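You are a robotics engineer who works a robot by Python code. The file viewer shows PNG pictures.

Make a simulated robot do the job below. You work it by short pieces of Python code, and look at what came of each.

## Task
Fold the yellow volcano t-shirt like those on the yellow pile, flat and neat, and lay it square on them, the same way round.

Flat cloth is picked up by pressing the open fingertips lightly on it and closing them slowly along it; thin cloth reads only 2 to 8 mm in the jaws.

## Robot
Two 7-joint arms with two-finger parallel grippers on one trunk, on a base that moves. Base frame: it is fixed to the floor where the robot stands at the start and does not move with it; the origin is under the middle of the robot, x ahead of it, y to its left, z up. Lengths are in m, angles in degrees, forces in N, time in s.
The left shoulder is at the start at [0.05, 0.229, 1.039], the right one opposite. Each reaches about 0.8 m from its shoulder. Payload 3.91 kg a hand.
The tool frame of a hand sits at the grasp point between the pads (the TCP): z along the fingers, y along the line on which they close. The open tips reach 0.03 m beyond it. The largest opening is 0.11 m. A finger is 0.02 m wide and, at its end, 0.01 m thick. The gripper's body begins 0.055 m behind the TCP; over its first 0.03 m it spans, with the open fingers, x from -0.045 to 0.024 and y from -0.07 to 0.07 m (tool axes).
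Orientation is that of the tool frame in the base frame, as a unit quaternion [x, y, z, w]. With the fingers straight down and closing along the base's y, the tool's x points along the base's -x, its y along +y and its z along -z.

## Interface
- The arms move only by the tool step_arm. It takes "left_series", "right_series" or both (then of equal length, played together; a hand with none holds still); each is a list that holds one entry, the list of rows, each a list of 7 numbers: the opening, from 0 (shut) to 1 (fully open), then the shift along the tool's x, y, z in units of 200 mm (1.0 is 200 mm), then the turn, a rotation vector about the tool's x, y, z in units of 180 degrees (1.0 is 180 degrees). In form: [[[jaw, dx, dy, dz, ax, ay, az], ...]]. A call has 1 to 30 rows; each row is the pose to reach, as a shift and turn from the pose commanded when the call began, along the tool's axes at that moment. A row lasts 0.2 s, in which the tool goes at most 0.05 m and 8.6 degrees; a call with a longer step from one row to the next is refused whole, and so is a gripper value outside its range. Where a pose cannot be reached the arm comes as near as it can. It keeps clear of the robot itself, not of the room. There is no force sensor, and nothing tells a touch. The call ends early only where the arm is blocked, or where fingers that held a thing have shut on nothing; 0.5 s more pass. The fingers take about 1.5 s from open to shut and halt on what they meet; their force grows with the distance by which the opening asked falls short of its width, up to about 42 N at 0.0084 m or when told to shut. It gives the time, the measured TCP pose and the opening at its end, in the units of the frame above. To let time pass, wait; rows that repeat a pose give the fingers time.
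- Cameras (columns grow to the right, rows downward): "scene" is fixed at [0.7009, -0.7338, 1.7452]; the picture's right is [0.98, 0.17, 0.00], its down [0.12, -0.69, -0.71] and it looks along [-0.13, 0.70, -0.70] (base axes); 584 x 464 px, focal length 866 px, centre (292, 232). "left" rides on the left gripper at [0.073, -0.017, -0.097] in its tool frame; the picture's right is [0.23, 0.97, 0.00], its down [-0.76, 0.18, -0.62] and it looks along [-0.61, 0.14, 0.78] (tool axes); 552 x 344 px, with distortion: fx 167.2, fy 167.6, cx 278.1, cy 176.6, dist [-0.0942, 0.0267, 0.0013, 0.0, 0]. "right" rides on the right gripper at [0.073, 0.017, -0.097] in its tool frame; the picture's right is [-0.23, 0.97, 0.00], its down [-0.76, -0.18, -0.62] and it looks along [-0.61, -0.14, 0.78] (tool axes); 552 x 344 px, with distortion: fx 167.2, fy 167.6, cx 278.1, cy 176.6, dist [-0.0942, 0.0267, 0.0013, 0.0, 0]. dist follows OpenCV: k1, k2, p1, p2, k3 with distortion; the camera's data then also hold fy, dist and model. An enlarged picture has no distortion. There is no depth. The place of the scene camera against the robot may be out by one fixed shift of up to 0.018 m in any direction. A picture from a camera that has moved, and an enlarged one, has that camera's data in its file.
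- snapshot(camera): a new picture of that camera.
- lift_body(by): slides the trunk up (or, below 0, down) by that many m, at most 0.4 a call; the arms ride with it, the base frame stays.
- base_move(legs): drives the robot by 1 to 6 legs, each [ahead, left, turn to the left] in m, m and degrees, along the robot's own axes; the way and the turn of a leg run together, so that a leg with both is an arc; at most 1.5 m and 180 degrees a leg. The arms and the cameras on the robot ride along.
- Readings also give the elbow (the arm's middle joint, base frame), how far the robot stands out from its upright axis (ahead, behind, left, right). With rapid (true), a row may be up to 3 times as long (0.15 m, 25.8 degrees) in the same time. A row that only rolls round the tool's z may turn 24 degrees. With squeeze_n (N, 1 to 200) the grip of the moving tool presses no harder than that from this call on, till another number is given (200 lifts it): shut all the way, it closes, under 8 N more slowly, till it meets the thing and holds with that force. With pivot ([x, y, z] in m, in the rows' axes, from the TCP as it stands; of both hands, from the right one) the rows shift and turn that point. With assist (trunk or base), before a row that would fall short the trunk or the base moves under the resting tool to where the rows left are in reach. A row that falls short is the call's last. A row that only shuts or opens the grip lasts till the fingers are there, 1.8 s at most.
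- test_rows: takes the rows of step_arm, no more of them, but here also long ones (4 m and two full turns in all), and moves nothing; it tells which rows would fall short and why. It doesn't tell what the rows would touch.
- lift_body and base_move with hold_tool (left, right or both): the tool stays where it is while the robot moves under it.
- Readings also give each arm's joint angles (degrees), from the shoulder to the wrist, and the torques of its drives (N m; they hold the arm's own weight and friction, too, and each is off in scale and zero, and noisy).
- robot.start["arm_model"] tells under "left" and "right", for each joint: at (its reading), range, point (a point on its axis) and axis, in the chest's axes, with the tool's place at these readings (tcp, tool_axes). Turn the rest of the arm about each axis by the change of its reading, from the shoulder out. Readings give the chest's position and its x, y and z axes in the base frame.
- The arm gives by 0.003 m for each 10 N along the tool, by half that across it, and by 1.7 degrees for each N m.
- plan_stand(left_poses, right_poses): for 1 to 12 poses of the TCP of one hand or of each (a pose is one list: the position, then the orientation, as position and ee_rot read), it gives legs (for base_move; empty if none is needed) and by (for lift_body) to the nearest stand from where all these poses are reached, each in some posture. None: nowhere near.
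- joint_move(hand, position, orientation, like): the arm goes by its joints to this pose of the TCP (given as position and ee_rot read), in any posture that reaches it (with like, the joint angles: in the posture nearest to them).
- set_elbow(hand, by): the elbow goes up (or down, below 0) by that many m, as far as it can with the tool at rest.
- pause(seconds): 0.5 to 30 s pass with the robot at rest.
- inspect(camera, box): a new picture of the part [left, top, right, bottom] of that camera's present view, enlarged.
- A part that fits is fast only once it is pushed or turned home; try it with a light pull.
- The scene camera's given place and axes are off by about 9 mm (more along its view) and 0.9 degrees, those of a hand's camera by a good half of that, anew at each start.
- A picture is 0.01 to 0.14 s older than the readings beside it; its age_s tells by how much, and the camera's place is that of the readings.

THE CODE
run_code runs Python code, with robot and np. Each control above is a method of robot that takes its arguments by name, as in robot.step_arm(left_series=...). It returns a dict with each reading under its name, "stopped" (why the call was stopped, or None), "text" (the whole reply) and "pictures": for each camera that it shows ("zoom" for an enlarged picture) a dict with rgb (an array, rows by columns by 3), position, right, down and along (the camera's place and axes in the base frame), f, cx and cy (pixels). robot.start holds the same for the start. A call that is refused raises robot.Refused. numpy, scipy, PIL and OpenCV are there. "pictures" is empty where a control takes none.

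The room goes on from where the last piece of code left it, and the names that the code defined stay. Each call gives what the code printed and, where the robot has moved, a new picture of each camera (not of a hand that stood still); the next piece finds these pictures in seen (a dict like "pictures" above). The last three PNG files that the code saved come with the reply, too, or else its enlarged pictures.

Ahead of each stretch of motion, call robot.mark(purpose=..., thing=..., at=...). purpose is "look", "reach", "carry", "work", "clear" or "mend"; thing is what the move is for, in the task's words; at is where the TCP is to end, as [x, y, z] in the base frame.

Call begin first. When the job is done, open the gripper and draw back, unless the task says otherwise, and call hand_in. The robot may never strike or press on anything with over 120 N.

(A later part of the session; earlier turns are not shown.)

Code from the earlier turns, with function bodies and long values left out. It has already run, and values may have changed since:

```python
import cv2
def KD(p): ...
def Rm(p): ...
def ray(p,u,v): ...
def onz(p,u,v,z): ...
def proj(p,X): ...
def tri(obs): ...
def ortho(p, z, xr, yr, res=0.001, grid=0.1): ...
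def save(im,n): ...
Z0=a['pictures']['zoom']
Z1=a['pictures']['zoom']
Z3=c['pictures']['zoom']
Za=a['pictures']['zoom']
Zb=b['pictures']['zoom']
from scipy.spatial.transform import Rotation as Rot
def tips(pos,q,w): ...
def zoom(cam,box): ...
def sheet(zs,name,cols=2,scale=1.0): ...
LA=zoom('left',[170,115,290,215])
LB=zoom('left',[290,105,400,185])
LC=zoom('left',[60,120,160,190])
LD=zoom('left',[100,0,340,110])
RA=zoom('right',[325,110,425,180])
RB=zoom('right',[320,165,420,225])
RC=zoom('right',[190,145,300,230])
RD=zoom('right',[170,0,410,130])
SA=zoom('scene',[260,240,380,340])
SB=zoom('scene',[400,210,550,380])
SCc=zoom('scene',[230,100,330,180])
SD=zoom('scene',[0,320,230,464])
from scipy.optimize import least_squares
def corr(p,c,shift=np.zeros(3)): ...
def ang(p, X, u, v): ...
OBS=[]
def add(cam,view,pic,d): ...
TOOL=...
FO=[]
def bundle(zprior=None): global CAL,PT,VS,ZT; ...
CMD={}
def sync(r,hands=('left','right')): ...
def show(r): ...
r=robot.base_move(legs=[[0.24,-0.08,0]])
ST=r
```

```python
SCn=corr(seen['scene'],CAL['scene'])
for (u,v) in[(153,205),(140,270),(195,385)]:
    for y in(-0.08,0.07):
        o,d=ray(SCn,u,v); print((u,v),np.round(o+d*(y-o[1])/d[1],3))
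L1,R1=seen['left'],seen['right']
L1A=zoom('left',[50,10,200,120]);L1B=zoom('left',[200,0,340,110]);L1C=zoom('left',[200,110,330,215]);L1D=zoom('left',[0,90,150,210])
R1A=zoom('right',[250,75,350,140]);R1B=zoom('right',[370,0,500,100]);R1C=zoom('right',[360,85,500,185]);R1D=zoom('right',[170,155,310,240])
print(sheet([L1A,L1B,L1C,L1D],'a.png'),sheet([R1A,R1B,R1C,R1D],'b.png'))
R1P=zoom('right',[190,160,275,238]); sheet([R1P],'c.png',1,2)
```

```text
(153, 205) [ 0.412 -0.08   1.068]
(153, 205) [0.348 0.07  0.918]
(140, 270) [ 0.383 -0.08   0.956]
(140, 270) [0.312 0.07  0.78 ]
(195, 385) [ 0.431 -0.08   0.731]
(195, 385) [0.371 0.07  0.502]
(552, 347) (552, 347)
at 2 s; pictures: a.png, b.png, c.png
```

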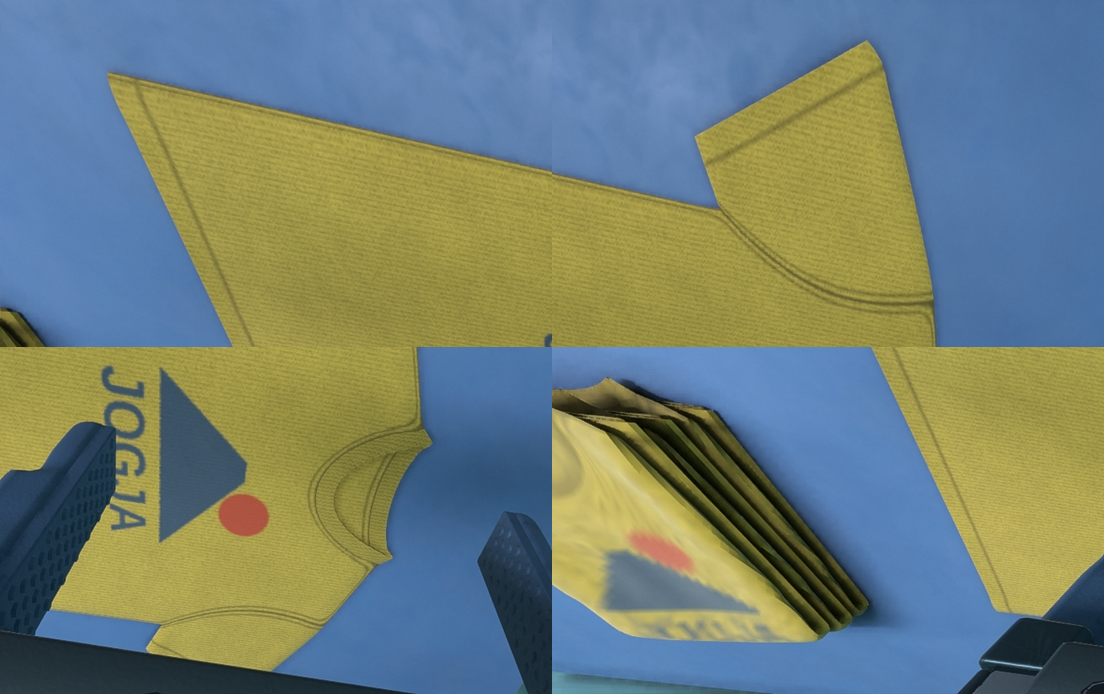

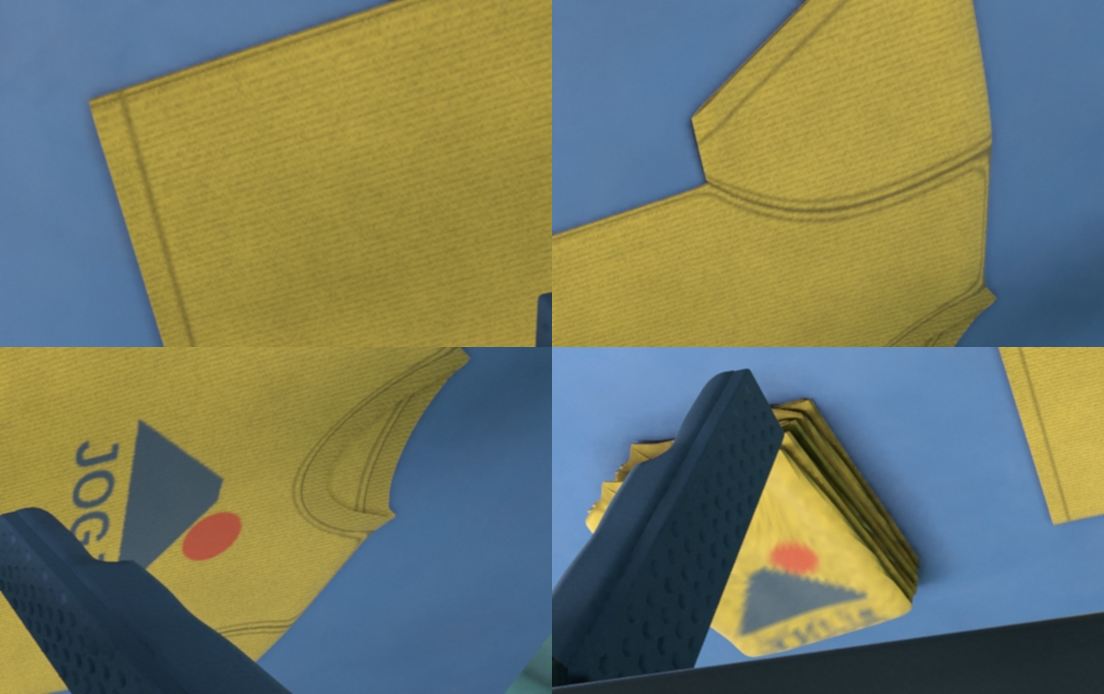

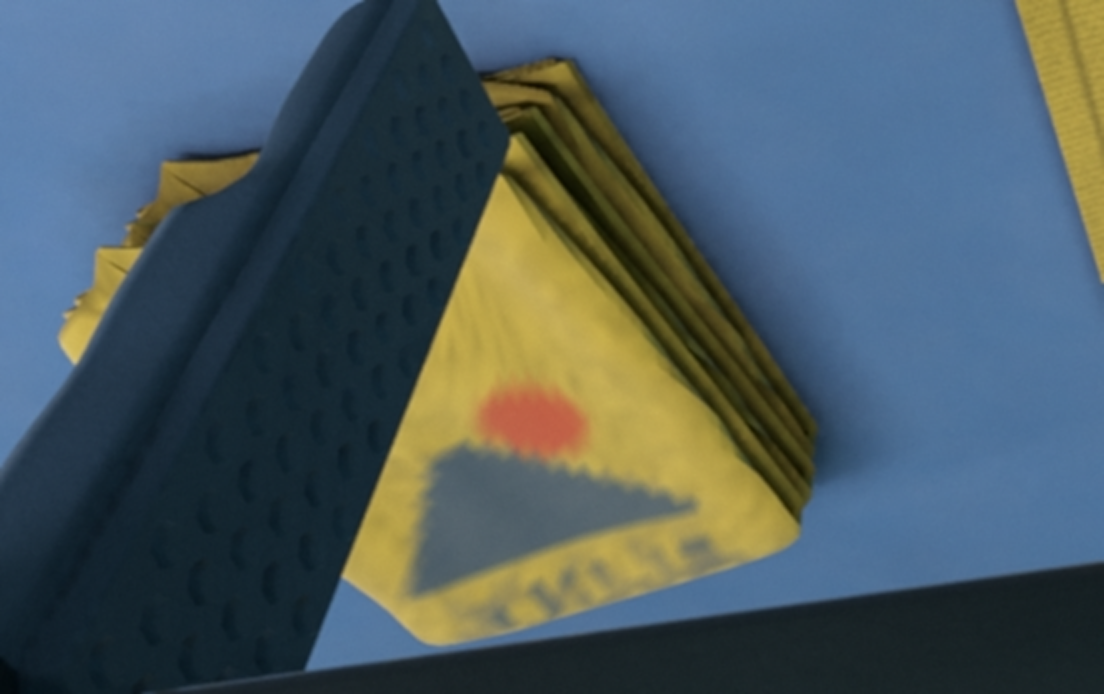

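```python
add('left','L1',L1A,{'t_hemN':(107,72)});add('left','L1',L1B,{'t_slL':(695-552,137),'t_slT':(868-552,40),'t_armN':(720-552,209)})
add('left','L1',L1C,{'t_volN':(160,367-347),'t_volF':(160,544-347),'t_sun':(244,515-347),'t_colN':(432,444-347),'t_colF':(393,558-347),'t_slLF':(146,648-347),'t_armF':(162,624-347),'t_shF':(326,622-347)})
add('left','L1',L1D,{'t_hemF':(996-552,611-347),'p_sun':(661-552,552-347),'p_volL':(760-552,611-347),'p_volR':(602-552,610-347)})
add('right','R1',R1A,{'t_hemN':(89,102)});add('right','R1',R1B,{'t_slL':(692-552,120),'t_armN':(706-552,182),'t_colN':(997-552,299)})
add('right','R1',R1C,{'t_volN':(140,419-347),'t_sun':(212,536-347),'t_colF':(395,517-347)})
add('right','R1',R1D,{'t_hemF':(1054-552,524-347)})
add('right','R1',R1P,{'p_sun':(533/2,421/2),'p_volL':(700/2,507/2),'p_volR':(412/2,598/2)})
add('left','L0',Z0,{'p_sun':(215,214),'p_volL':(307,260),'p_volR':(152,258)})
add('scene','S',SB,{'t_colF':(976-584,56)});add('scene','S',SA,{'t_armN':(368,377)})
s=bundle()
cL,cR=corr(L1,CAL['left'],VS['L1']),corr(R1,CAL['right'],VS['R1'])
save(np.vstack([ortho(p,ZT+0.004,(0.42,1.2),(-0.8,0.42),0.0012) for p in (cL,cR)]),'o.png')
```

```text
cost 22.148996200840852 305 table 0.799893174821137
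scene [-0.85 -0.43 -0.14] [-0.0083  0.0142  0.016 ]
left [ 0.18  0.98 -0.24] [ 0.0003 -0.0004 -0.008 ]
right [-0.3  -0.11  0.01] [-0.0043 -0.0019  0.0097]
L0 [ 0.0023 -0.0022 -0.0013]
L1 [ 0.0007 -0.002  -0.0016]
R0 [-0.0006  0.0024  0.0018]
R1 [-0.0022  0.0018  0.0016]
T_corner [0.4436 0.4018 0.8   ]
p_sun [ 0.9263 -0.4862  0.8531]
p_volL [ 0.9837 -0.4404  0.8571]
p_volR [ 1.0102 -0.5763  0.8594]
t_armF [0.9775 0.025  0.8039]
t_armN [0.6135 0.0071 0.8031]
t_colF [0.846  0.2261 0.8034]
t_colN [0.7299 0.22   0.8033]
t_hemF [ 0.9889 -0.2677  0.8042]
t_hemN [ 0.6289 -0.284   0.8029]
t_shF [0.9379 0.1857 0.8039]
t_slL [ 0.5794 -0.0098  0.8043]
t_slLF [1.0169 0.0107 0.8039]
t_slT [0.5123 0.0858 0.804 ]
t_sun [0.8297 0.086  0.804 ]
t_volF [0.8763 0.0175 0.8042]
t_volN [0.7187 0.0097 0.8045]
at 2 s; pictures: o.png
```

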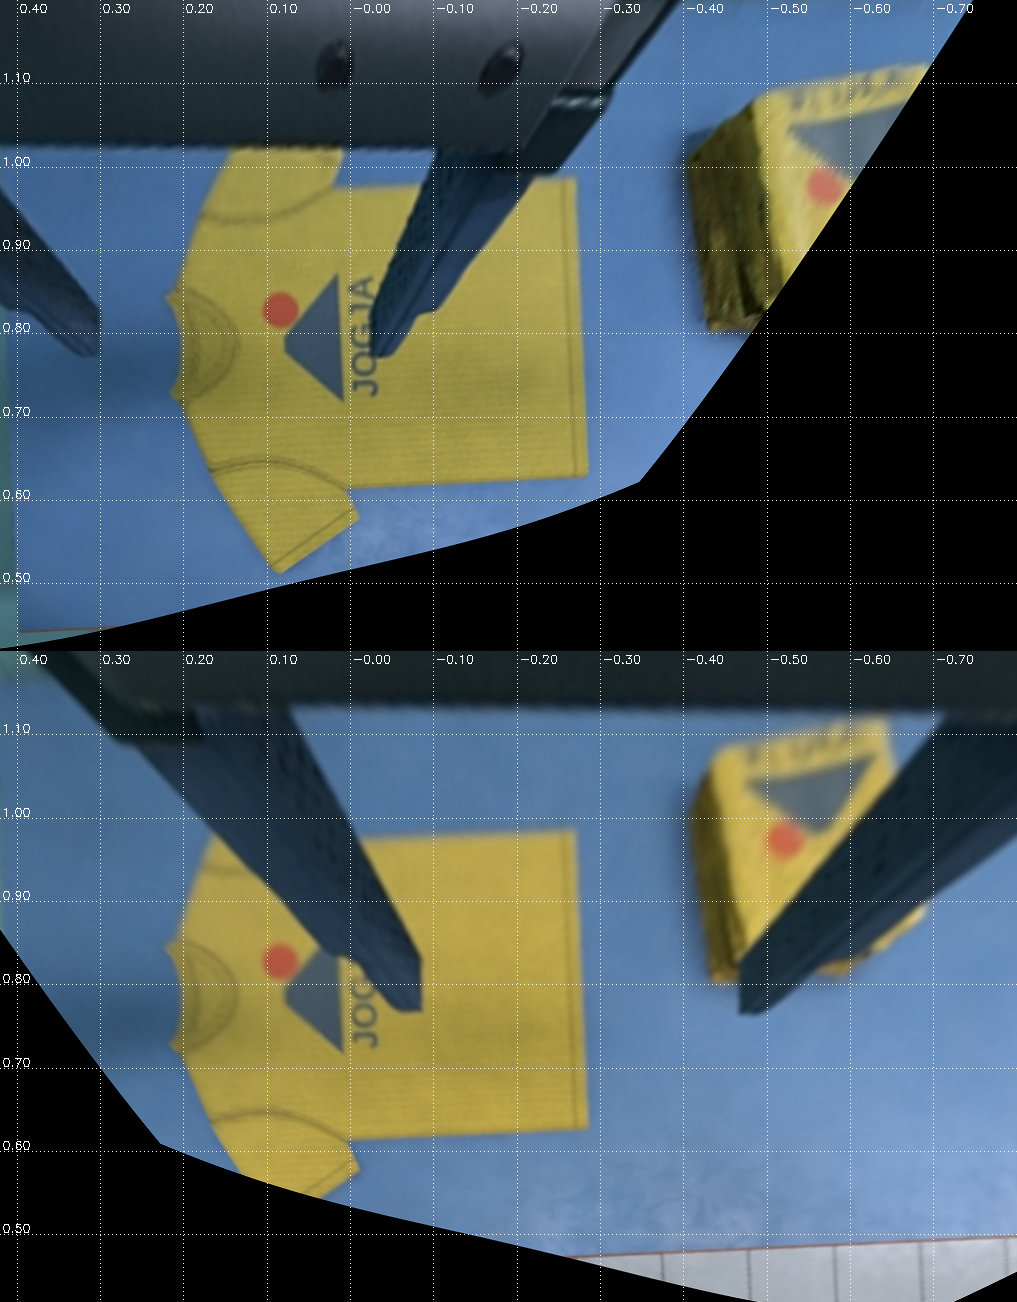

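```python
from scipy.spatial.transform import Slerp
from scipy.interpolate import PchipInterpolator
DOWN=Rot.from_quat([0,1,0,0])
def Rz(a): return Rot.from_euler('z',a,degrees=True)
def Ry(a): return Rot.from_euler('y',a,degrees=True)
def Rx(a): return Rot.from_euler('x',a,degrees=True)
def ori(yaw=0,fwd=0,left=0):  # fingers lean ahead by fwd, to the left by left, then all turned by yaw
    return Rz(yaw)*Rx(left)*Ry(-fwd)*DOWN
def tcp(tip,Rr): return np.array(tip,float)-Rr.apply([0,0,0.03])
def tipof(h): return CMD[h][0]+CMD[h][1].apply([0,0,0.03])
def rows(h,poses):
    p0,R0,_=CMD[h]; out=[]
    for p,Rr,j in poses:
        out.append([float(np.clip(j,0,1))]+(R0.inv().apply(p-p0)/0.2).tolist()+((R0.inv()*Rr).as_rotvec()/np.pi).tolist())
    return out
def path(h,keys,ease=True):
    """keys: (rows to get there, fingertip point, rotation, opening in m); smooth through all of them"""
    t=np.cumsum([0]+[k[0] for k in keys]); P=np.array([tipof(h)]+[k[1] for k in keys],float)
    Rs=Rot.concatenate([CMD[h][1]]+[k[2] for k in keys]); J=[CMD[h][2]]+[k[3]/0.11 for k in keys]
    N=t[-1]; s=np.arange(1,N+1).astype(float)
    if ease and N>=6:
        v=np.minimum(1,np.minimum(np.arange(1,N+1),np.arange(N,0,-1))/2.5); s=np.minimum(np.cumsum(v)/v.sum()*N,N)
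    f=PchipInterpolator(t,P); sl=Slerp(t,Rs)
    return [(tcp(f(x),sl(x)),sl(x),float(np.interp(x,t,J))) for x in s]
LOG=[]
def run(left=None,right=None,quiet=False,**kw):
    global ST
    seq={h:p for h,p in(('left',left),('right',right)) if p}
    N=max(len(p) for p in seq.values())
    for h in seq: seq[h]=seq[h]+[seq[h][-1]]*(N-len(seq[h]))
    for i in range(0,N,30):
        r=robot.step_arm(**{h+'_series':[rows(h,p[i:i+30])] for h,p in seq.items()},**kw); ST=r; LOG.append(r)
        for h,p in seq.items(): CMD[h]=list(p[i:i+30][-1])
        if r['stopped']:
            print('STOP',r['text'][:600]); sync(r,seq.keys()); break
    if not quiet: show(r)
    return r
def test(left=None,right=None,step=1):
    kw={h+'_series':[rows(h,(p[::-1][::step][::-1])[:30])] for h,p in(('left',left),('right',right)) if p}
    r=robot.test_rows(**kw); print(r['text'][:900]); return r
H0=(PT['t_hemN']+PT['t_hemF'])/2; U=(PT['t_colN']+PT['t_colF'])/2-H0; U[2]=0; LEN=np.linalg.norm(U); U/=LEN; V=np.array([U[1],-U[0],0]); H0[2]=ZT
YAW=np.degrees(np.arctan2(V[1],V[0])); print(H0,U,LEN,YAW)
def uv(u,v,z=0): return H0+u*U+v*V+np.array([0,0,z])
for k in PT:
    if k[0]=='t': print(k,np.round([(PT[k]-H0)@U,(PT[k]-H0)@V],4))
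for tl in(0,8,14,20):
    Rr=ori(YAW,tl); print('tilt',tl)
    test([(tcp(uv(0.43,0.125),Rr),Rr,0.4)],[(tcp(uv(0.035,0.125),Rr),Rr,0.4)])
```

```text
[ 0.80887633 -0.27585279  0.79989317] [-0.04191554  0.99912116  0.        ] 0.49933835148348016 2.402287215420115
t_armF [0.2935 0.1811]
t_armN [ 0.2909 -0.1833]
t_colF [0.5    0.0581]
t_colN [ 0.4987 -0.0581]
t_hemF [0.0006 0.1802]
t_hemN [-0.0006 -0.1802]
t_shF [0.4557 0.1483]
t_slL [ 0.2754 -0.2181]
t_slLF [0.2776 0.2198]
t_slT [ 0.3738 -0.2811]
t_sun [0.3607 0.036 ]
t_volF [0.2903 0.0797]
t_volN [ 0.2891 -0.0781]
tilt 0
left hand would fall short: row 1 (row 1: joint 7 at its end (1 is at the shoulder); short by 0.009 m and 0.0 degrees; no clear posture reaches the last pose from here; it does with the base 0.1 m ahead and 0.0 to the left; it does with the tool turned by [22.0, -20.0, 0.0] degrees about the base axes; with assist the robot looks for a place from which the rows are in reach)
right hand would fall short: row 1 (row 1: joint 7 at its end (1 is at the shoulder); short by 0.038 m and 0.0 degrees; no clear posture reaches the last pose from here; it does with the base 0.1 m ahead and 0.0 to the left; it does with the tool turned by [1.0, -30.0, 0.0] degrees about the base axes; with assist the robot looks for a place from which the rows are in reach)
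tilt 8
every row is in reach
tilt 14
every row is in reach
tilt 20
every row is in reach
at 2 s; pictures: scene
```

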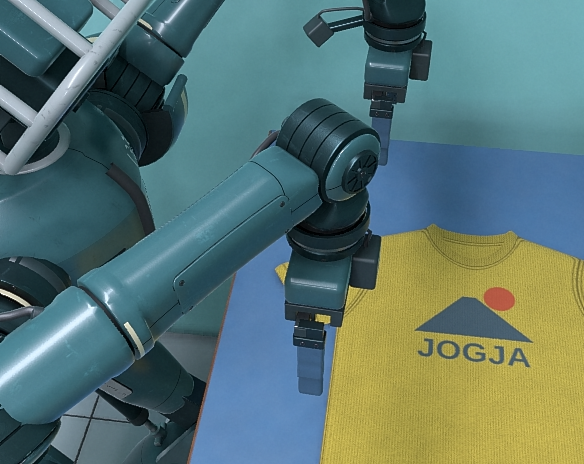

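```python
def P(tip,Rr,w=0.045): return (tcp(tip,Rr),Rr,w/0.11)
def plan1(u,yawadd=0):
    o=lambda t: ori(YAW,t)*Rz(yawadd)
    return [P(uv(u,0.05,0.12),o(15)),P(uv(u,0.125,0.04),o(15)),P(uv(u,0.125,0),o(15)),P(uv(u,0.125,0.08),o(18)),P(uv(u,0.12,0.2),o(30)),P(uv(u,0.14,0.33),o(48)),P(uv(u,0.17,0.44),o(60)),P(uv(u,0.12,0.38),o(55)),P(uv(u,0.0,0.26),o(40)),P(uv(u,-0.13,0.12),o(25)),P(uv(u,-0.25,0.03),o(15)),P(uv(u,-0.23,0.01),o(15))]
r=test(plan1(0.425),plan1(0.04)); print({k:v for k,v in r.items() if k not in('pictures','text')})
```

```text
left hand would fall short: row 11, 12 (row 11: joint 4 at its end (1 is at the shoulder); short by 0.065 m and 4.0 degrees; the last pose is in reach with the trunk moved by 0.1 m; with assist the robot looks for a place from which the rows are in reach)
right hand would fall short: row 11 (row 11: joint 4 at its end (1 is at the shoulder); short by 0.025 m and 1.0 degrees; another posture of the arm reaches the last pose; with assist the robot looks for a place from which the rows are in reach)
{'stopped': None, 'left hand would fall short': 'row 11, 12 (row 11: joint 4 at its end (1 is at the shoulder); short by 0.065 m and 4.0 degrees; the last pose is in reach with the trunk moved by 0.1 m; with assist the robot looks for a place from which the rows are in reach)', 'right hand would fall short': 'row 11 (row 11: joint 4 at its end (1 is at the shoulder); short by 0.025 m and 1.0 degrees; another posture of the arm reaches the last pose; with assist the robot looks for a place from which the rows are in reach)'}
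at 2 s; pictures: scene
```

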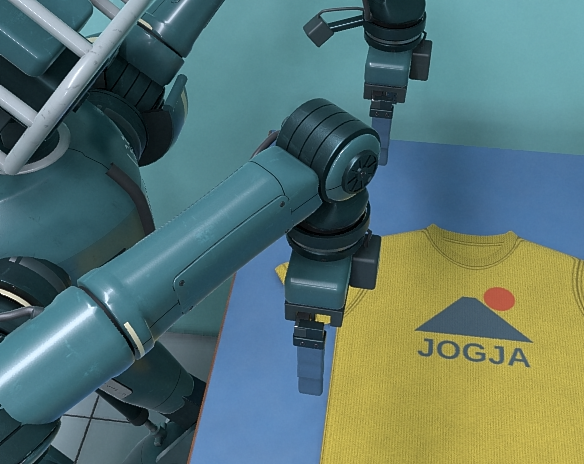

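```python
O1=ori(YAW,15)
robot.mark(purpose='reach',thing='yellow volcano t-shirt, far fold line at shoulder and hem',at=tcp(uv(0.035,0.125,0),O1).tolist())
pl=path('left',[(9,uv(0.415,0.03,0.15),O1,0.045)]); pr=path('right',[(9,uv(0.025,0.03,0.16),O1,0.045)])
r=run(pl,pr)
R2=r['pictures']['right'] if 'right' in r['pictures'] else None
```

```text
t 4.8 stopped None
left [0.8145, 0.1403, 0.9788] cmd [0.8137 0.1397 0.9789] q [-0.021, 0.991, 0.004, 0.13] w 0.0448 
   j [123.2, 35.7, -118.9, 83.2, -73.2, 75.1, -136.1] tq [14.25, -1.92, 5.05, -1.4, -0.16, -0.18, -0.12] elbow [0.524, 0.3159, 1.1749]
right [0.8306, -0.2498, 0.9889] cmd [ 0.83   -0.2499  0.9889] q [-0.022, 0.991, 0.004, 0.131] w 0.0448 
   j [124.4, 26.2, -122.1, 76.4, -66.0, 72.2, -141.0] tq [15.26, -0.29, 5.04, -2.48, -0.16, -0.21, -0.05] elbow [0.5399, -0.4301, 1.1919]
base [0.2491, -0.0782, -0.3] chest [0.2485, -0.0794, 1.0391] out [0.61, 0.3, 0.47, 0.42]
at 5 s; pictures: scene, right, left
```

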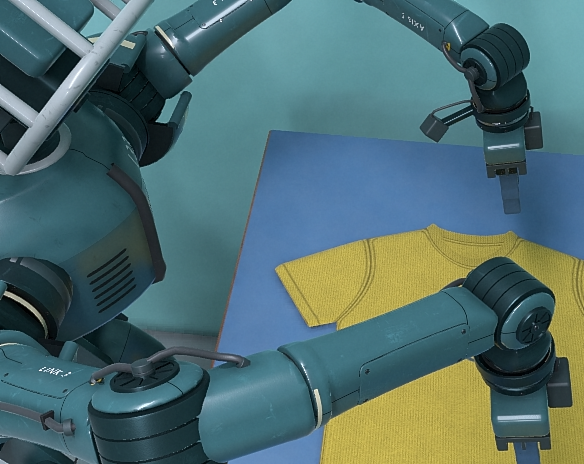

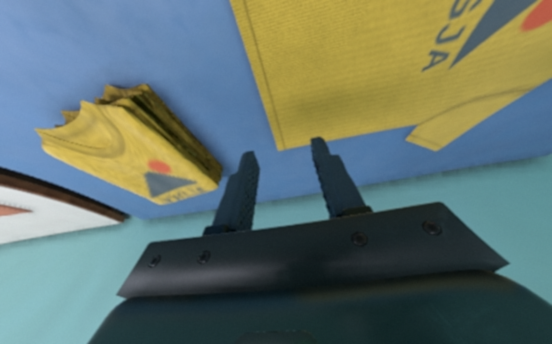

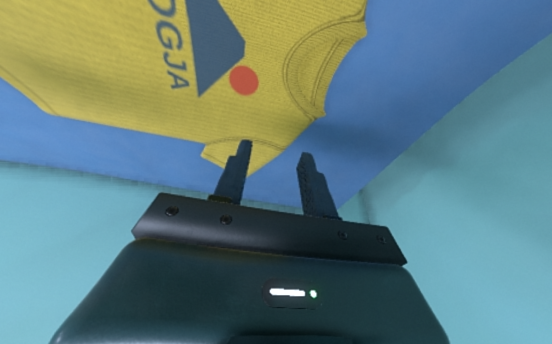

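```python
R2P=zoom('right',[25,72,235,212]);R2Q=zoom('right',[25,75,160,165]);R2S=zoom('right',[125,135,235,212]);R2H=zoom('right',[235,90,455,170])
L2A=zoom('left',[170,0,380,135]); S2=zoom('scene',[470,130,560,225])
sheet([R2P,R2Q,R2S,R2H,L2A],'a.png')
save(ortho(corr(R2P,CAL['right'],VS['R1']),0.856,(0.72,1.10),(-0.68,-0.34),0.0005,0.05),'o.png')
sheet([S2],'c.png',1)
TOOL['L2']=(np.array(ST['left_position']),ST['left_ee_rot'])
```

```text
at 5 s; pictures: a.png, o.png, c.png
```

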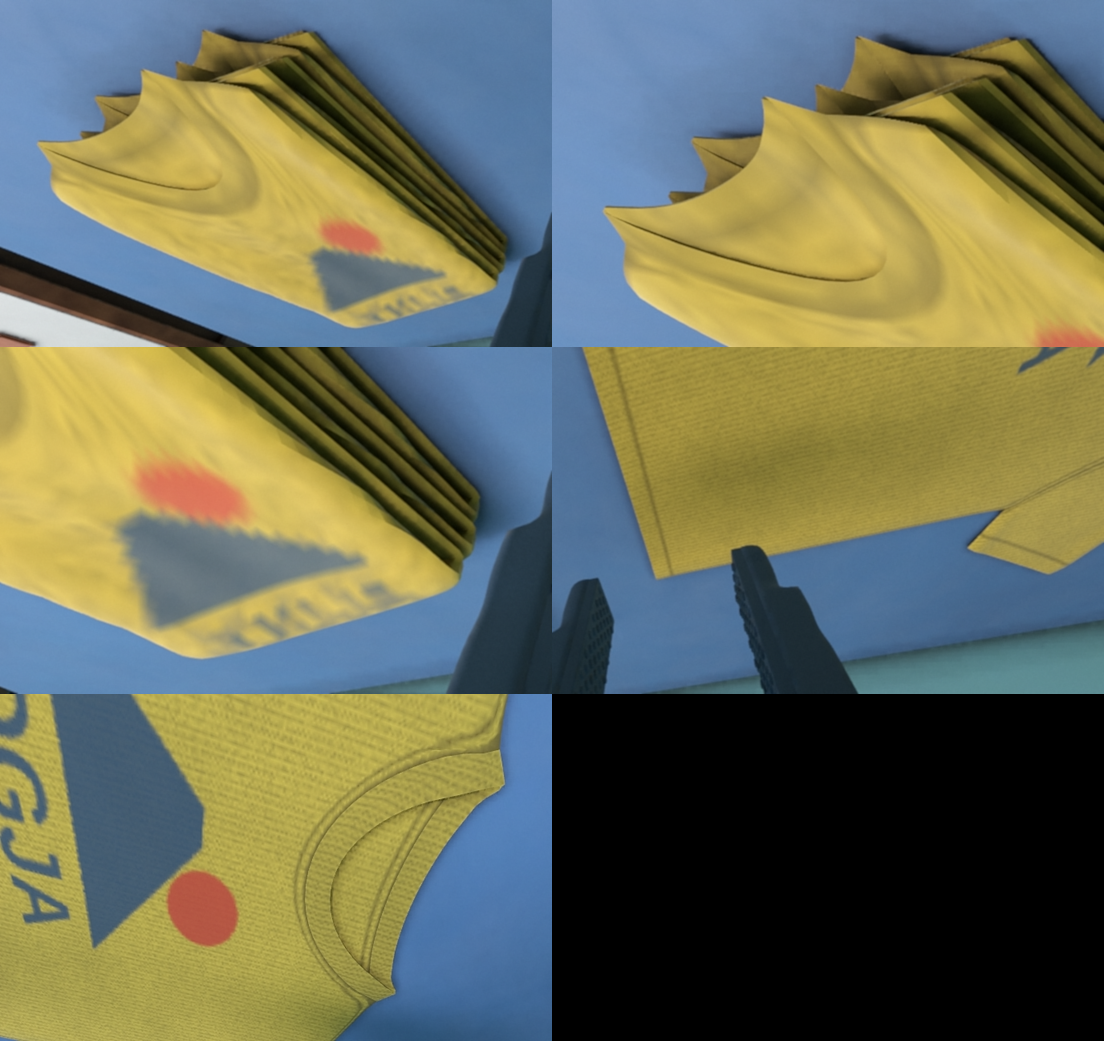

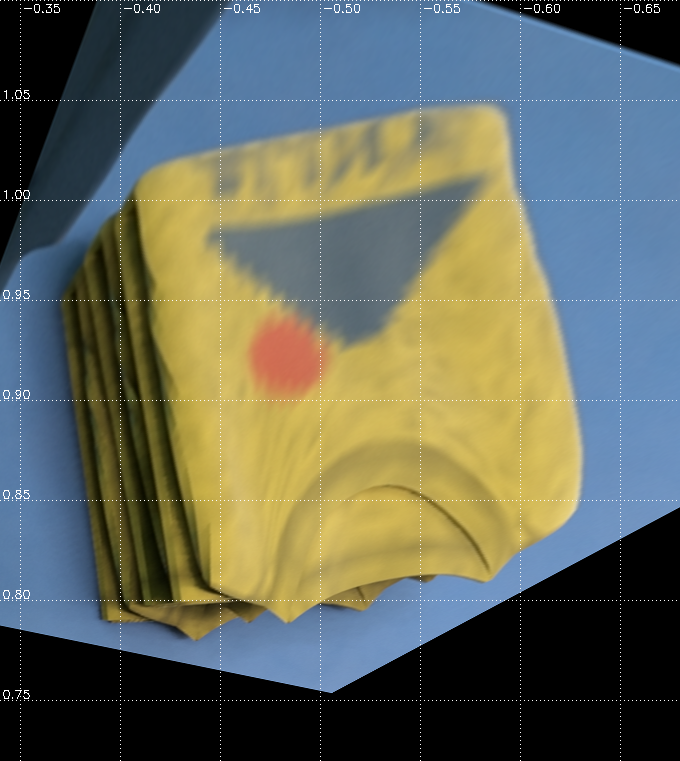

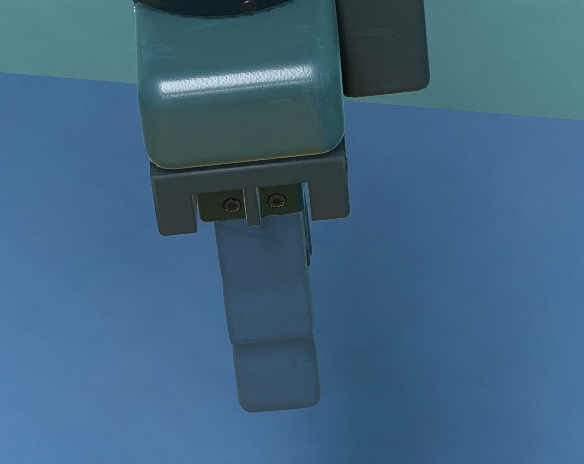

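```python
add('right','R2',R2P,{'p_sun':(351,237),'p_volL':(447,274),'p_volR':(331,312)})
add('right','R2',R2Q,{'p_colL':(764-552,96),'p_botNL':(1017-552,38),'p_col3L':(857-552,36),'p_shL':(927-552,125)})
add('left','L0',Z1,{'p_colL':(312/2,238/2),'p_col3L':(619/2,108/2),'p_shL':(637/2,367/2)});add('right','R0',Z3,{'p_colL':(443/2,410/2),'p_botNL':(758/2,240/2),'p_col3L':(523/2,257/2)})
add('right','R1',R1P,{'p_botNL':(567/2,59/2),'p_shL':(501/2,175/2)})
add('right','R2',R2H,{'t_hemF':(656-552,579-347),'t_slLF':(967-552,548-347),'t_armF':(1002-552,510-347)})
add('left','L2',L2A,{'t_colN':(504,786-694),'t_colF':(395,993-694),'t_sun':(202,908-694),'t_volF':(93,948-694)})
for (u,v),x in zip([(237,412),(320,406)],(0.0095,-0.0095)): FO.append(('scene','L2',S2,u,v,np.array([x,-0.0224-0.008,0.03])))
s=bundle()
for nm,(z,u,v) in {'farL':(R2S,458,583-347),'farR':(R2S,195,658-347),'colR':(R2Q,604-552,207),'shR':(R2Q,627-552,280)}.items():
    print(nm,[np.round(onz(corr(z,CAL['right'],VS['R2']),u,v,zz),3) for zz in(0.85,0.857)])
```

```text
cost 30.46888891105096 383 table 0.8006169530255598
scene [-0.8  -0.35 -0.2 ] [-0.0096  0.0152  0.0154]
left [ 0.07  1.02 -0.17] [ 0.0002 -0.0005 -0.0082]
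right [-0.36 -0.04  0.08] [-0.0045 -0.002   0.0096]
L0 [ 0.0025 -0.0031 -0.0009]
L1 [ 0.0009 -0.0031 -0.001 ]
L2 [ 0.0005 -0.0005 -0.0025]
R0 [-0.0003  0.0016  0.0019]
R1 [-0.0019  0.0013  0.001 ]
R2 [-0.0012  0.003   0.0025]
T_corner [0.4444 0.4015 0.8007]
p_botNL [ 0.805  -0.4324  0.8027]
p_col3L [ 0.7918 -0.4857  0.8064]
p_colL [ 0.7923 -0.4944  0.8467]
p_shL [ 0.8088 -0.4446  0.8554]
p_sun [ 0.9248 -0.4851  0.854 ]
p_volL [ 0.983  -0.4397  0.858 ]
p_volR [ 1.0086 -0.5749  0.8607]
t_armF [0.9819 0.023  0.8025]
t_armN [0.6141 0.0065 0.8038]
t_colF [0.8462 0.2252 0.8044]
t_colN [0.731  0.2196 0.804 ]
t_hemF [ 0.9891 -0.2683  0.805 ]
t_hemN [ 0.6292 -0.2841  0.8036]
t_shF [0.9391 0.185  0.8046]
t_slL [ 0.58   -0.0104  0.805 ]
t_slLF [1.018  0.0099 0.8048]
t_slT [0.5129 0.0853 0.8046]
t_sun [0.8298 0.0851 0.8052]
t_volF [0.8768 0.0168 0.8052]
t_volN [0.7192 0.0091 0.8054]
farL [array([ 1.024, -0.415,  0.85 ]), array([ 1.014, -0.409,  0.857])]
farR [array([ 1.057, -0.598,  0.85 ]), array([ 1.047, -0.586,  0.857])]
colR [array([ 0.813, -0.592,  0.85 ]), array([ 0.81 , -0.581,  0.857])]
shR [array([ 0.841, -0.631,  0.85 ]), array([ 0.838, -0.618,  0.857])]
at 5 s; pictures: none, as the robot has not moved
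```

```python
H0[2]=ZT
GL=uv(0.434,0.128);GR=uv(0.030,0.128)
pl=path('left',[(5,GL+[-0.02,0,0.06],O1,0.045),(4,GL+[0,0,0.015],O1,0.045)]); pr=path('right',[(5,GR+[-0.02,0,0.06],O1,0.045),(4,GR+[0,0,0.014],O1,0.045)])
r=run(pl,pr)
def handzoom(h): return zoom(h,[200,105,360,205]) if h=='left' else zoom(h,[205,105,365,205])
sheet([handzoom('left'),handzoom('right'),zoom('scene',[484,190,584,270])],'a.png')
```

```text
t 7.1 stopped None
left [0.9113, 0.1633, 0.8442] cmd [0.9108 0.1628 0.8446] q [-0.021, 0.991, 0.002, 0.129] w 0.0448 
   j [101.4, 24.2, -119.7, 52.8, -73.1, 63.9, -152.0] tq [17.71, -0.45, 3.75, -1.29, -0.19, -0.22, -0.02] elbow [0.5849, 0.2611, 1.0871]
right [0.9281, -0.2397, 0.8444] cmd [ 0.9277 -0.2408  0.8436] q [-0.021, 0.991, 0.002, 0.13] w 0.0448 
   j [99.2, 11.0, -120.7, 41.5, -68.3, 64.8, -155.4] tq [18.59, 0.76, 3.17, -2.11, -0.1, -0.28, -0.02] elbow [0.6031, -0.351, 1.0779]
base [0.2491, -0.0782, -0.3] chest [0.2485, -0.0795, 1.0391] out [0.71, 0.3, 0.41, 0.34]
at 7 s; pictures: scene, right, left, a.png
```

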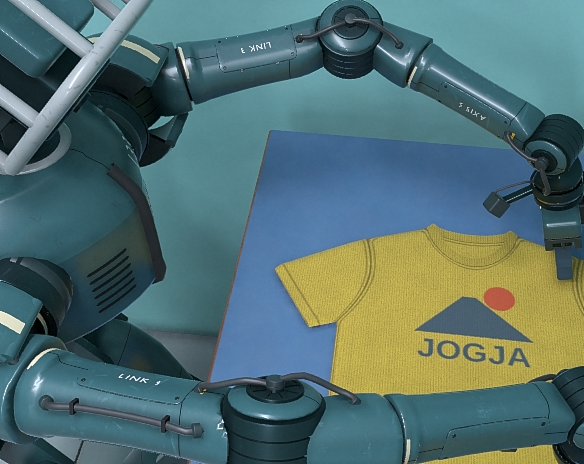

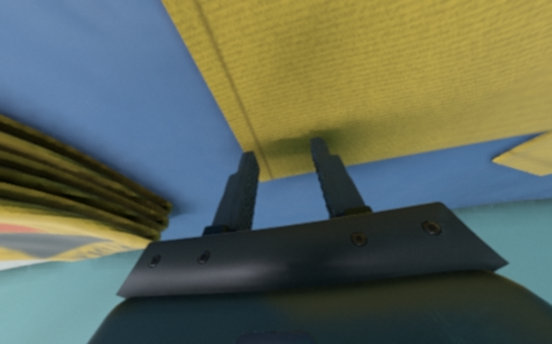

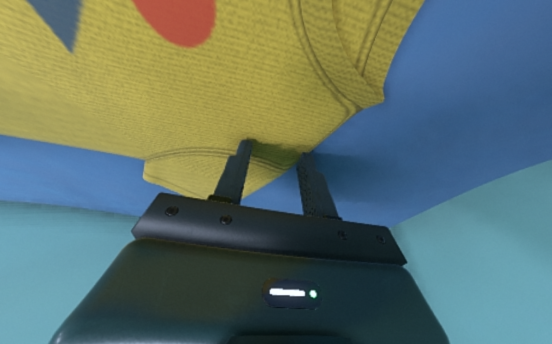

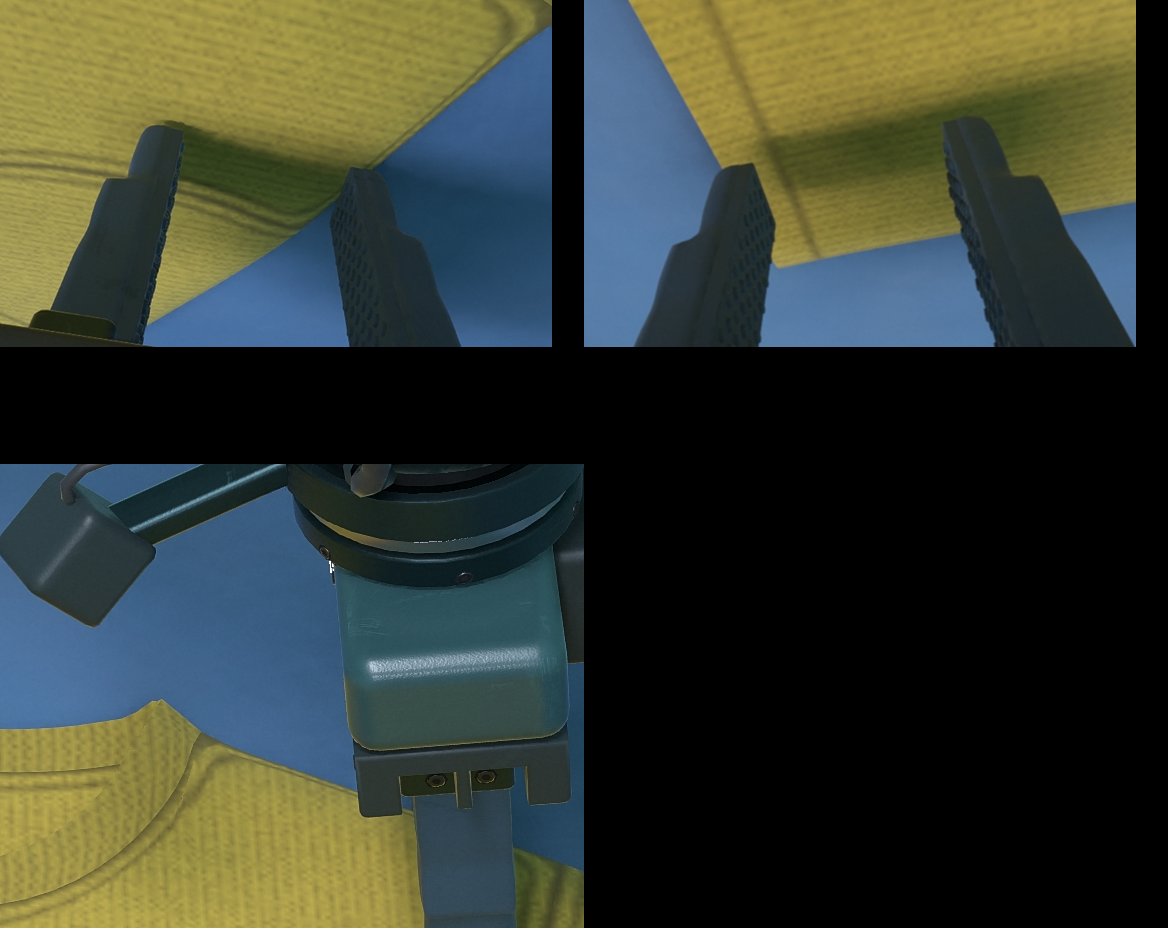

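```python
zl,zr=corr(handzoom('left'),CAL['left']),corr(handzoom('right'),CAL['right'])
def toUV(p): return np.round([(p-H0)@U,(p-H0)@V,p[2]-ZT],4)
for z,pts in((zl,[(551,25),(380,165),(300,232),(150,322)]),(zr,[(630-584,0),(720-584,165),(778-584,267)])):
    print([toUV(onz(z,u,v,ZT+0.004)).tolist() for u,v in pts])
def brief(r):
    for h in('left','right'): print(h,'dz %.4f'%(r[h+'_position'][2]-CMD[h][0][2]),'tipz %.4f'%(tipof(h)[2]-ZT),np.round(np.array(r[h+'_position'])-CMD[h][0],4),r[h+'_joint torques'],r[h+'_grip_width'])
brief(ST)
```

```text
[[0.4877, 0.0721, 0.004], [0.468, 0.1233, 0.004], [0.4544, 0.16, 0.004], [0.4091, 0.2397, 0.004]]
[[-0.0037, 0.0788, 0.004], [-0.0041, 0.1261, 0.004], [-0.0038, 0.176, 0.004]]
left dz -0.0004 tipz 0.0150 [ 0.0005  0.0005 -0.0004] [17.71, -0.45, 3.75, -1.29, -0.19, -0.22, -0.02] 0.0448
right dz 0.0008 tipz 0.0140 [0.0004 0.0011 0.0008] [18.59, 0.76, 3.17, -2.11, -0.1, -0.28, -0.02] 0.0448
at 7 s; pictures: 053_zoom.png, 054_zoom.png
```

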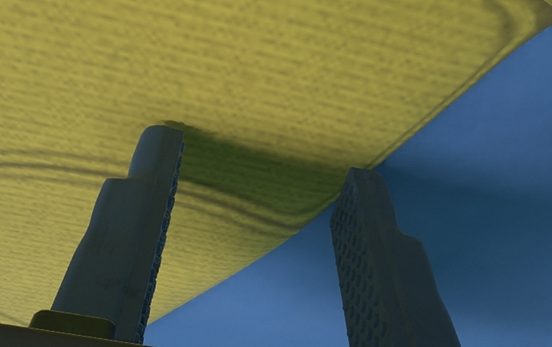

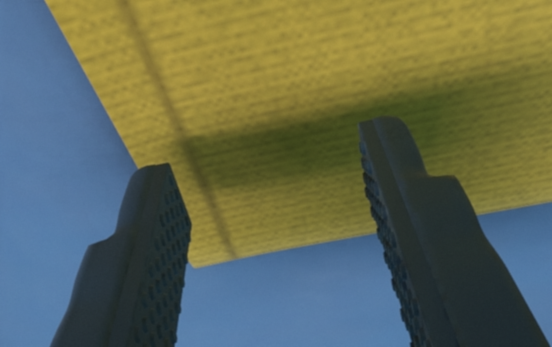

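```python
r=run(path('left',[(3,GL+[0,0,0.005],O1,0.045)]),path('right',[(3,GR+[0,0,0.001],O1,0.045)]),quiet=True);brief(r)
sheet([handzoom('left'),handzoom('right')],'a.png')
```

```text
left dz 0.0043 tipz 0.0050 [0.0005 0.0003 0.0043] [13.06, -1.48, 2.67, -0.95, -0.06, -0.21, -0.12] 0.0446
right dz 0.0009 tipz 0.0010 [0.0006 0.0003 0.0009] [17.5, -0.17, 3.72, -2.35, 0.01, -0.11, -0.11] 0.0448
at 9 s; pictures: scene, right, left, a.png
```

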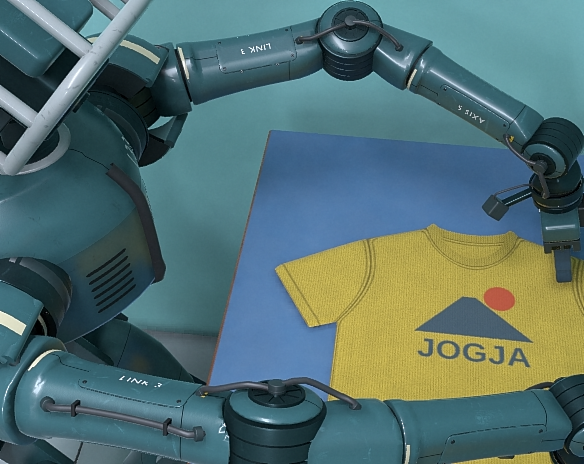

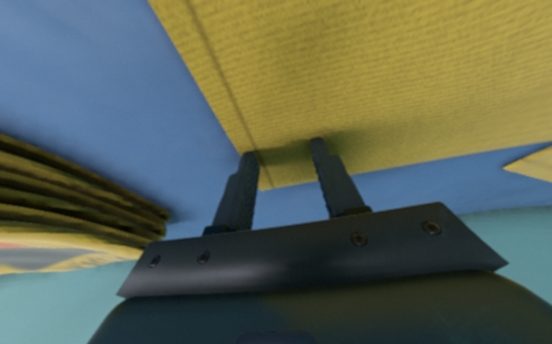

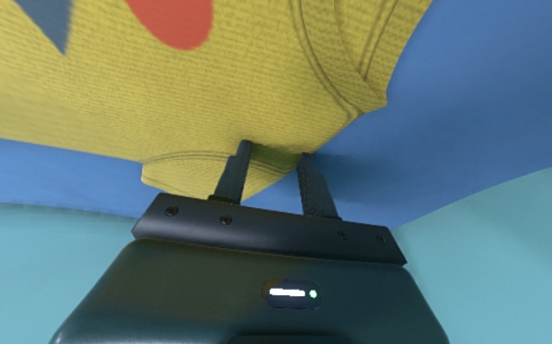

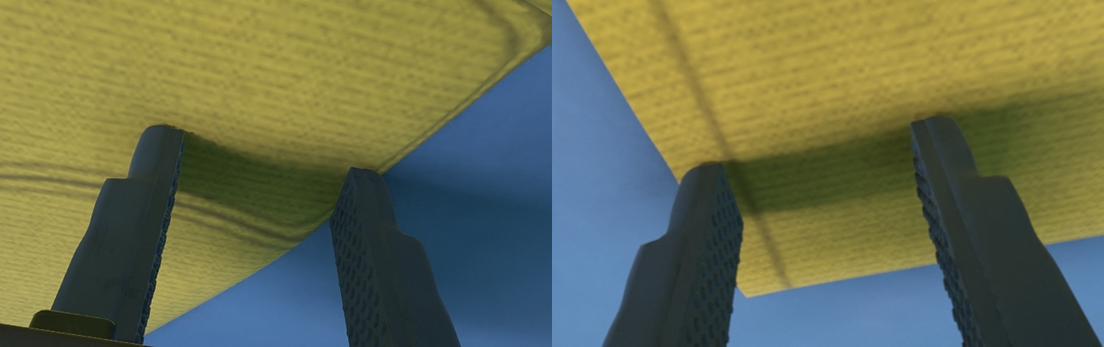

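```python
r=run(None,path('right',[(2,GR+[0,0,-0.003],O1,0.045)]),quiet=True);brief(r)
```

```text
left dz 0.0043 tipz 0.0050 [0.0003 0.0003 0.0043] [12.27, -1.06, 1.99, -0.38, -0.05, -0.2, -0.07] 0.0446
right dz 0.0034 tipz -0.0030 [0.0003 0.0002 0.0034] [15.87, 0.28, 2.23, -1.23, 0.01, 0.01, -0.06] 0.0448
at 10 s; pictures: scene
```

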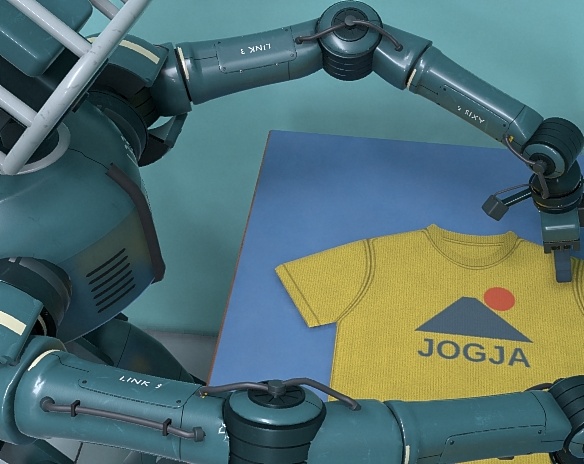

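```python
robot.mark(purpose='work',thing='yellow volcano t-shirt, pinch at shoulder and hem',at=tcp(GR+0.017*U,O1).tolist())
def pinch(h,shift,n=9,w1=0.0,hold=2):
    t0=tipof(h);Rr=CMD[h][1];w0=CMD[h][2]*0.11
    out=[]
    for i in range(1,n+1):
        a=i/n; w=w0+(w1-w0)*a; b=min(1,(w0-w)/(w0-0.008))
        out.append((tcp(t0+np.array(shift)*b,Rr),Rr,w/0.11))
    return out+[out[-1]]*hold
r=run(pinch('left',-0.017*U+[0,0,0.001]),pinch('right',0.017*U),quiet=True);brief(r)
sheet([handzoom('left'),handzoom('right')],'a.png',2,1.4)
```

```text
left dz 0.0033 tipz 0.0060 [0.0008 0.0008 0.0033] [13.53, -0.8, 2.28, -0.67, -0.02, -0.03, -0.09] 0.0058
right dz 0.0034 tipz -0.0030 [0.0002 0.0002 0.0034] [15.6, -0.02, 2.85, -1.7, 0.07, -0.09, -0.06] 0.0035
at 18 s; pictures: scene, right, left, a.png
```

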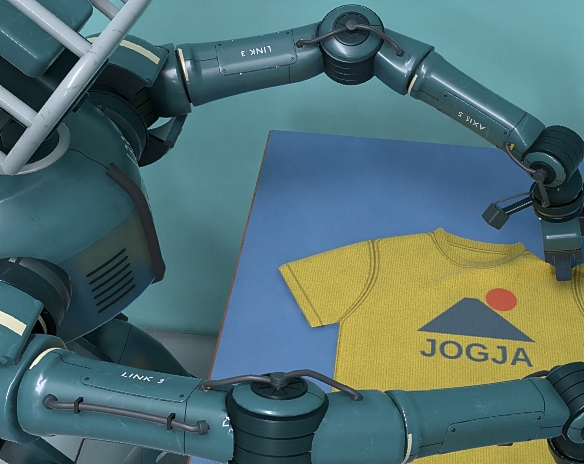

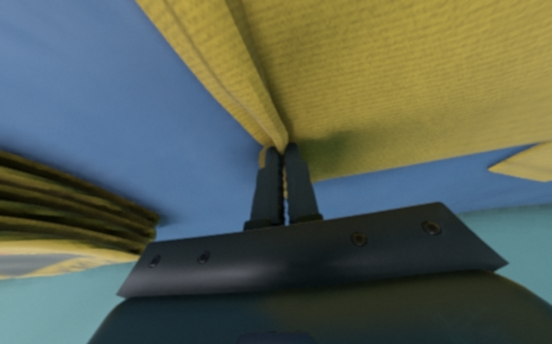

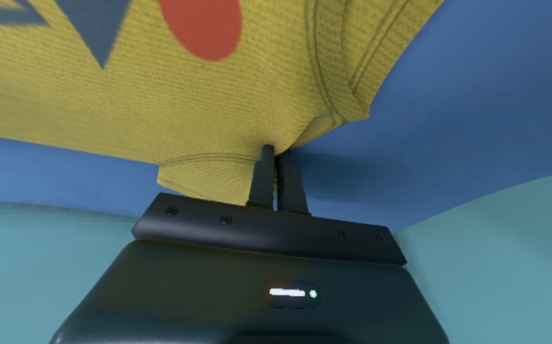

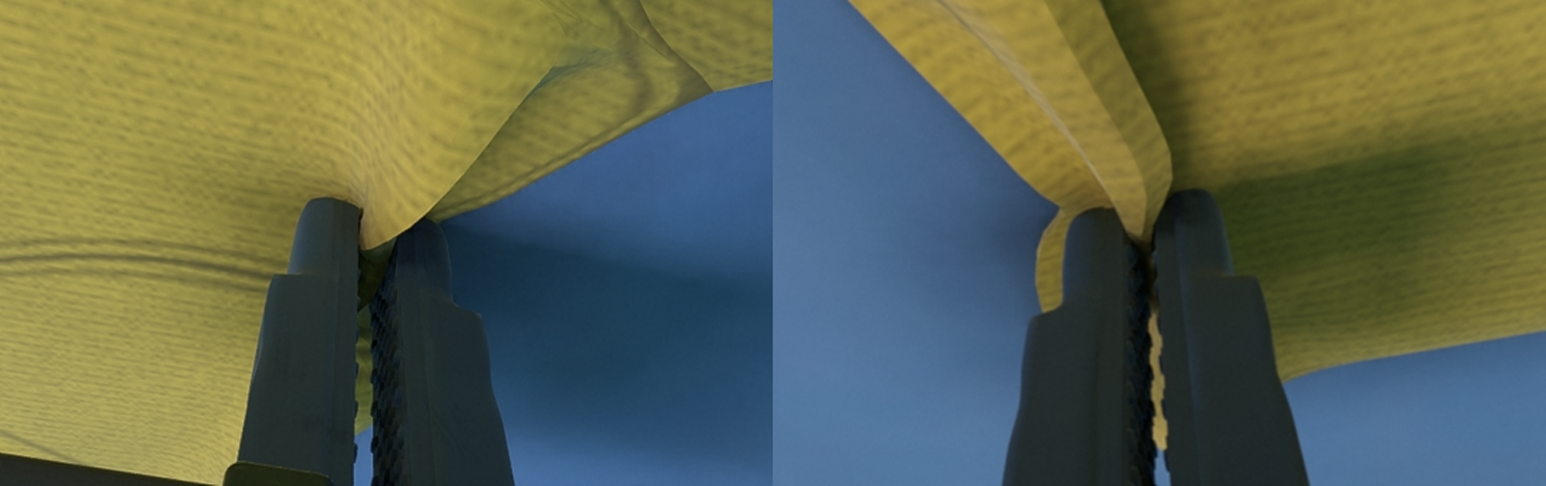

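```python
robot.mark(purpose='work',thing='yellow volcano t-shirt, lift by the fold line to turn it over',at=tcp(uv(0.047,0.11,0.1),O1).tolist())
UL,UR=0.418,0.046
O=ori(YAW,20)
r=run(path('left',[(7,uv(UL,0.115,0.105),O,0)]),path('right',[(7,uv(UR,0.115,0.097),O,0)]),quiet=True);brief(r)
sheet([zoom('left',[100,30,460,250]),zoom('right',[100,30,460,250])],'a.png',2,1.4)
```

```text
left dz -0.0001 tipz 0.1050 [ 0.0005  0.     -0.0001] [15.87, -1.87, 4.23, -2.08, -0.31, -0.23, -0.08] 0.0035
right dz -0.0000 tipz 0.0970 [-0.0003  0.0006 -0.    ] [17.85, 0.8, 4.08, -3.12, -0.31, -0.31, 0.01] 0.0035
at 20 s; pictures: scene, right, left, a.png
```

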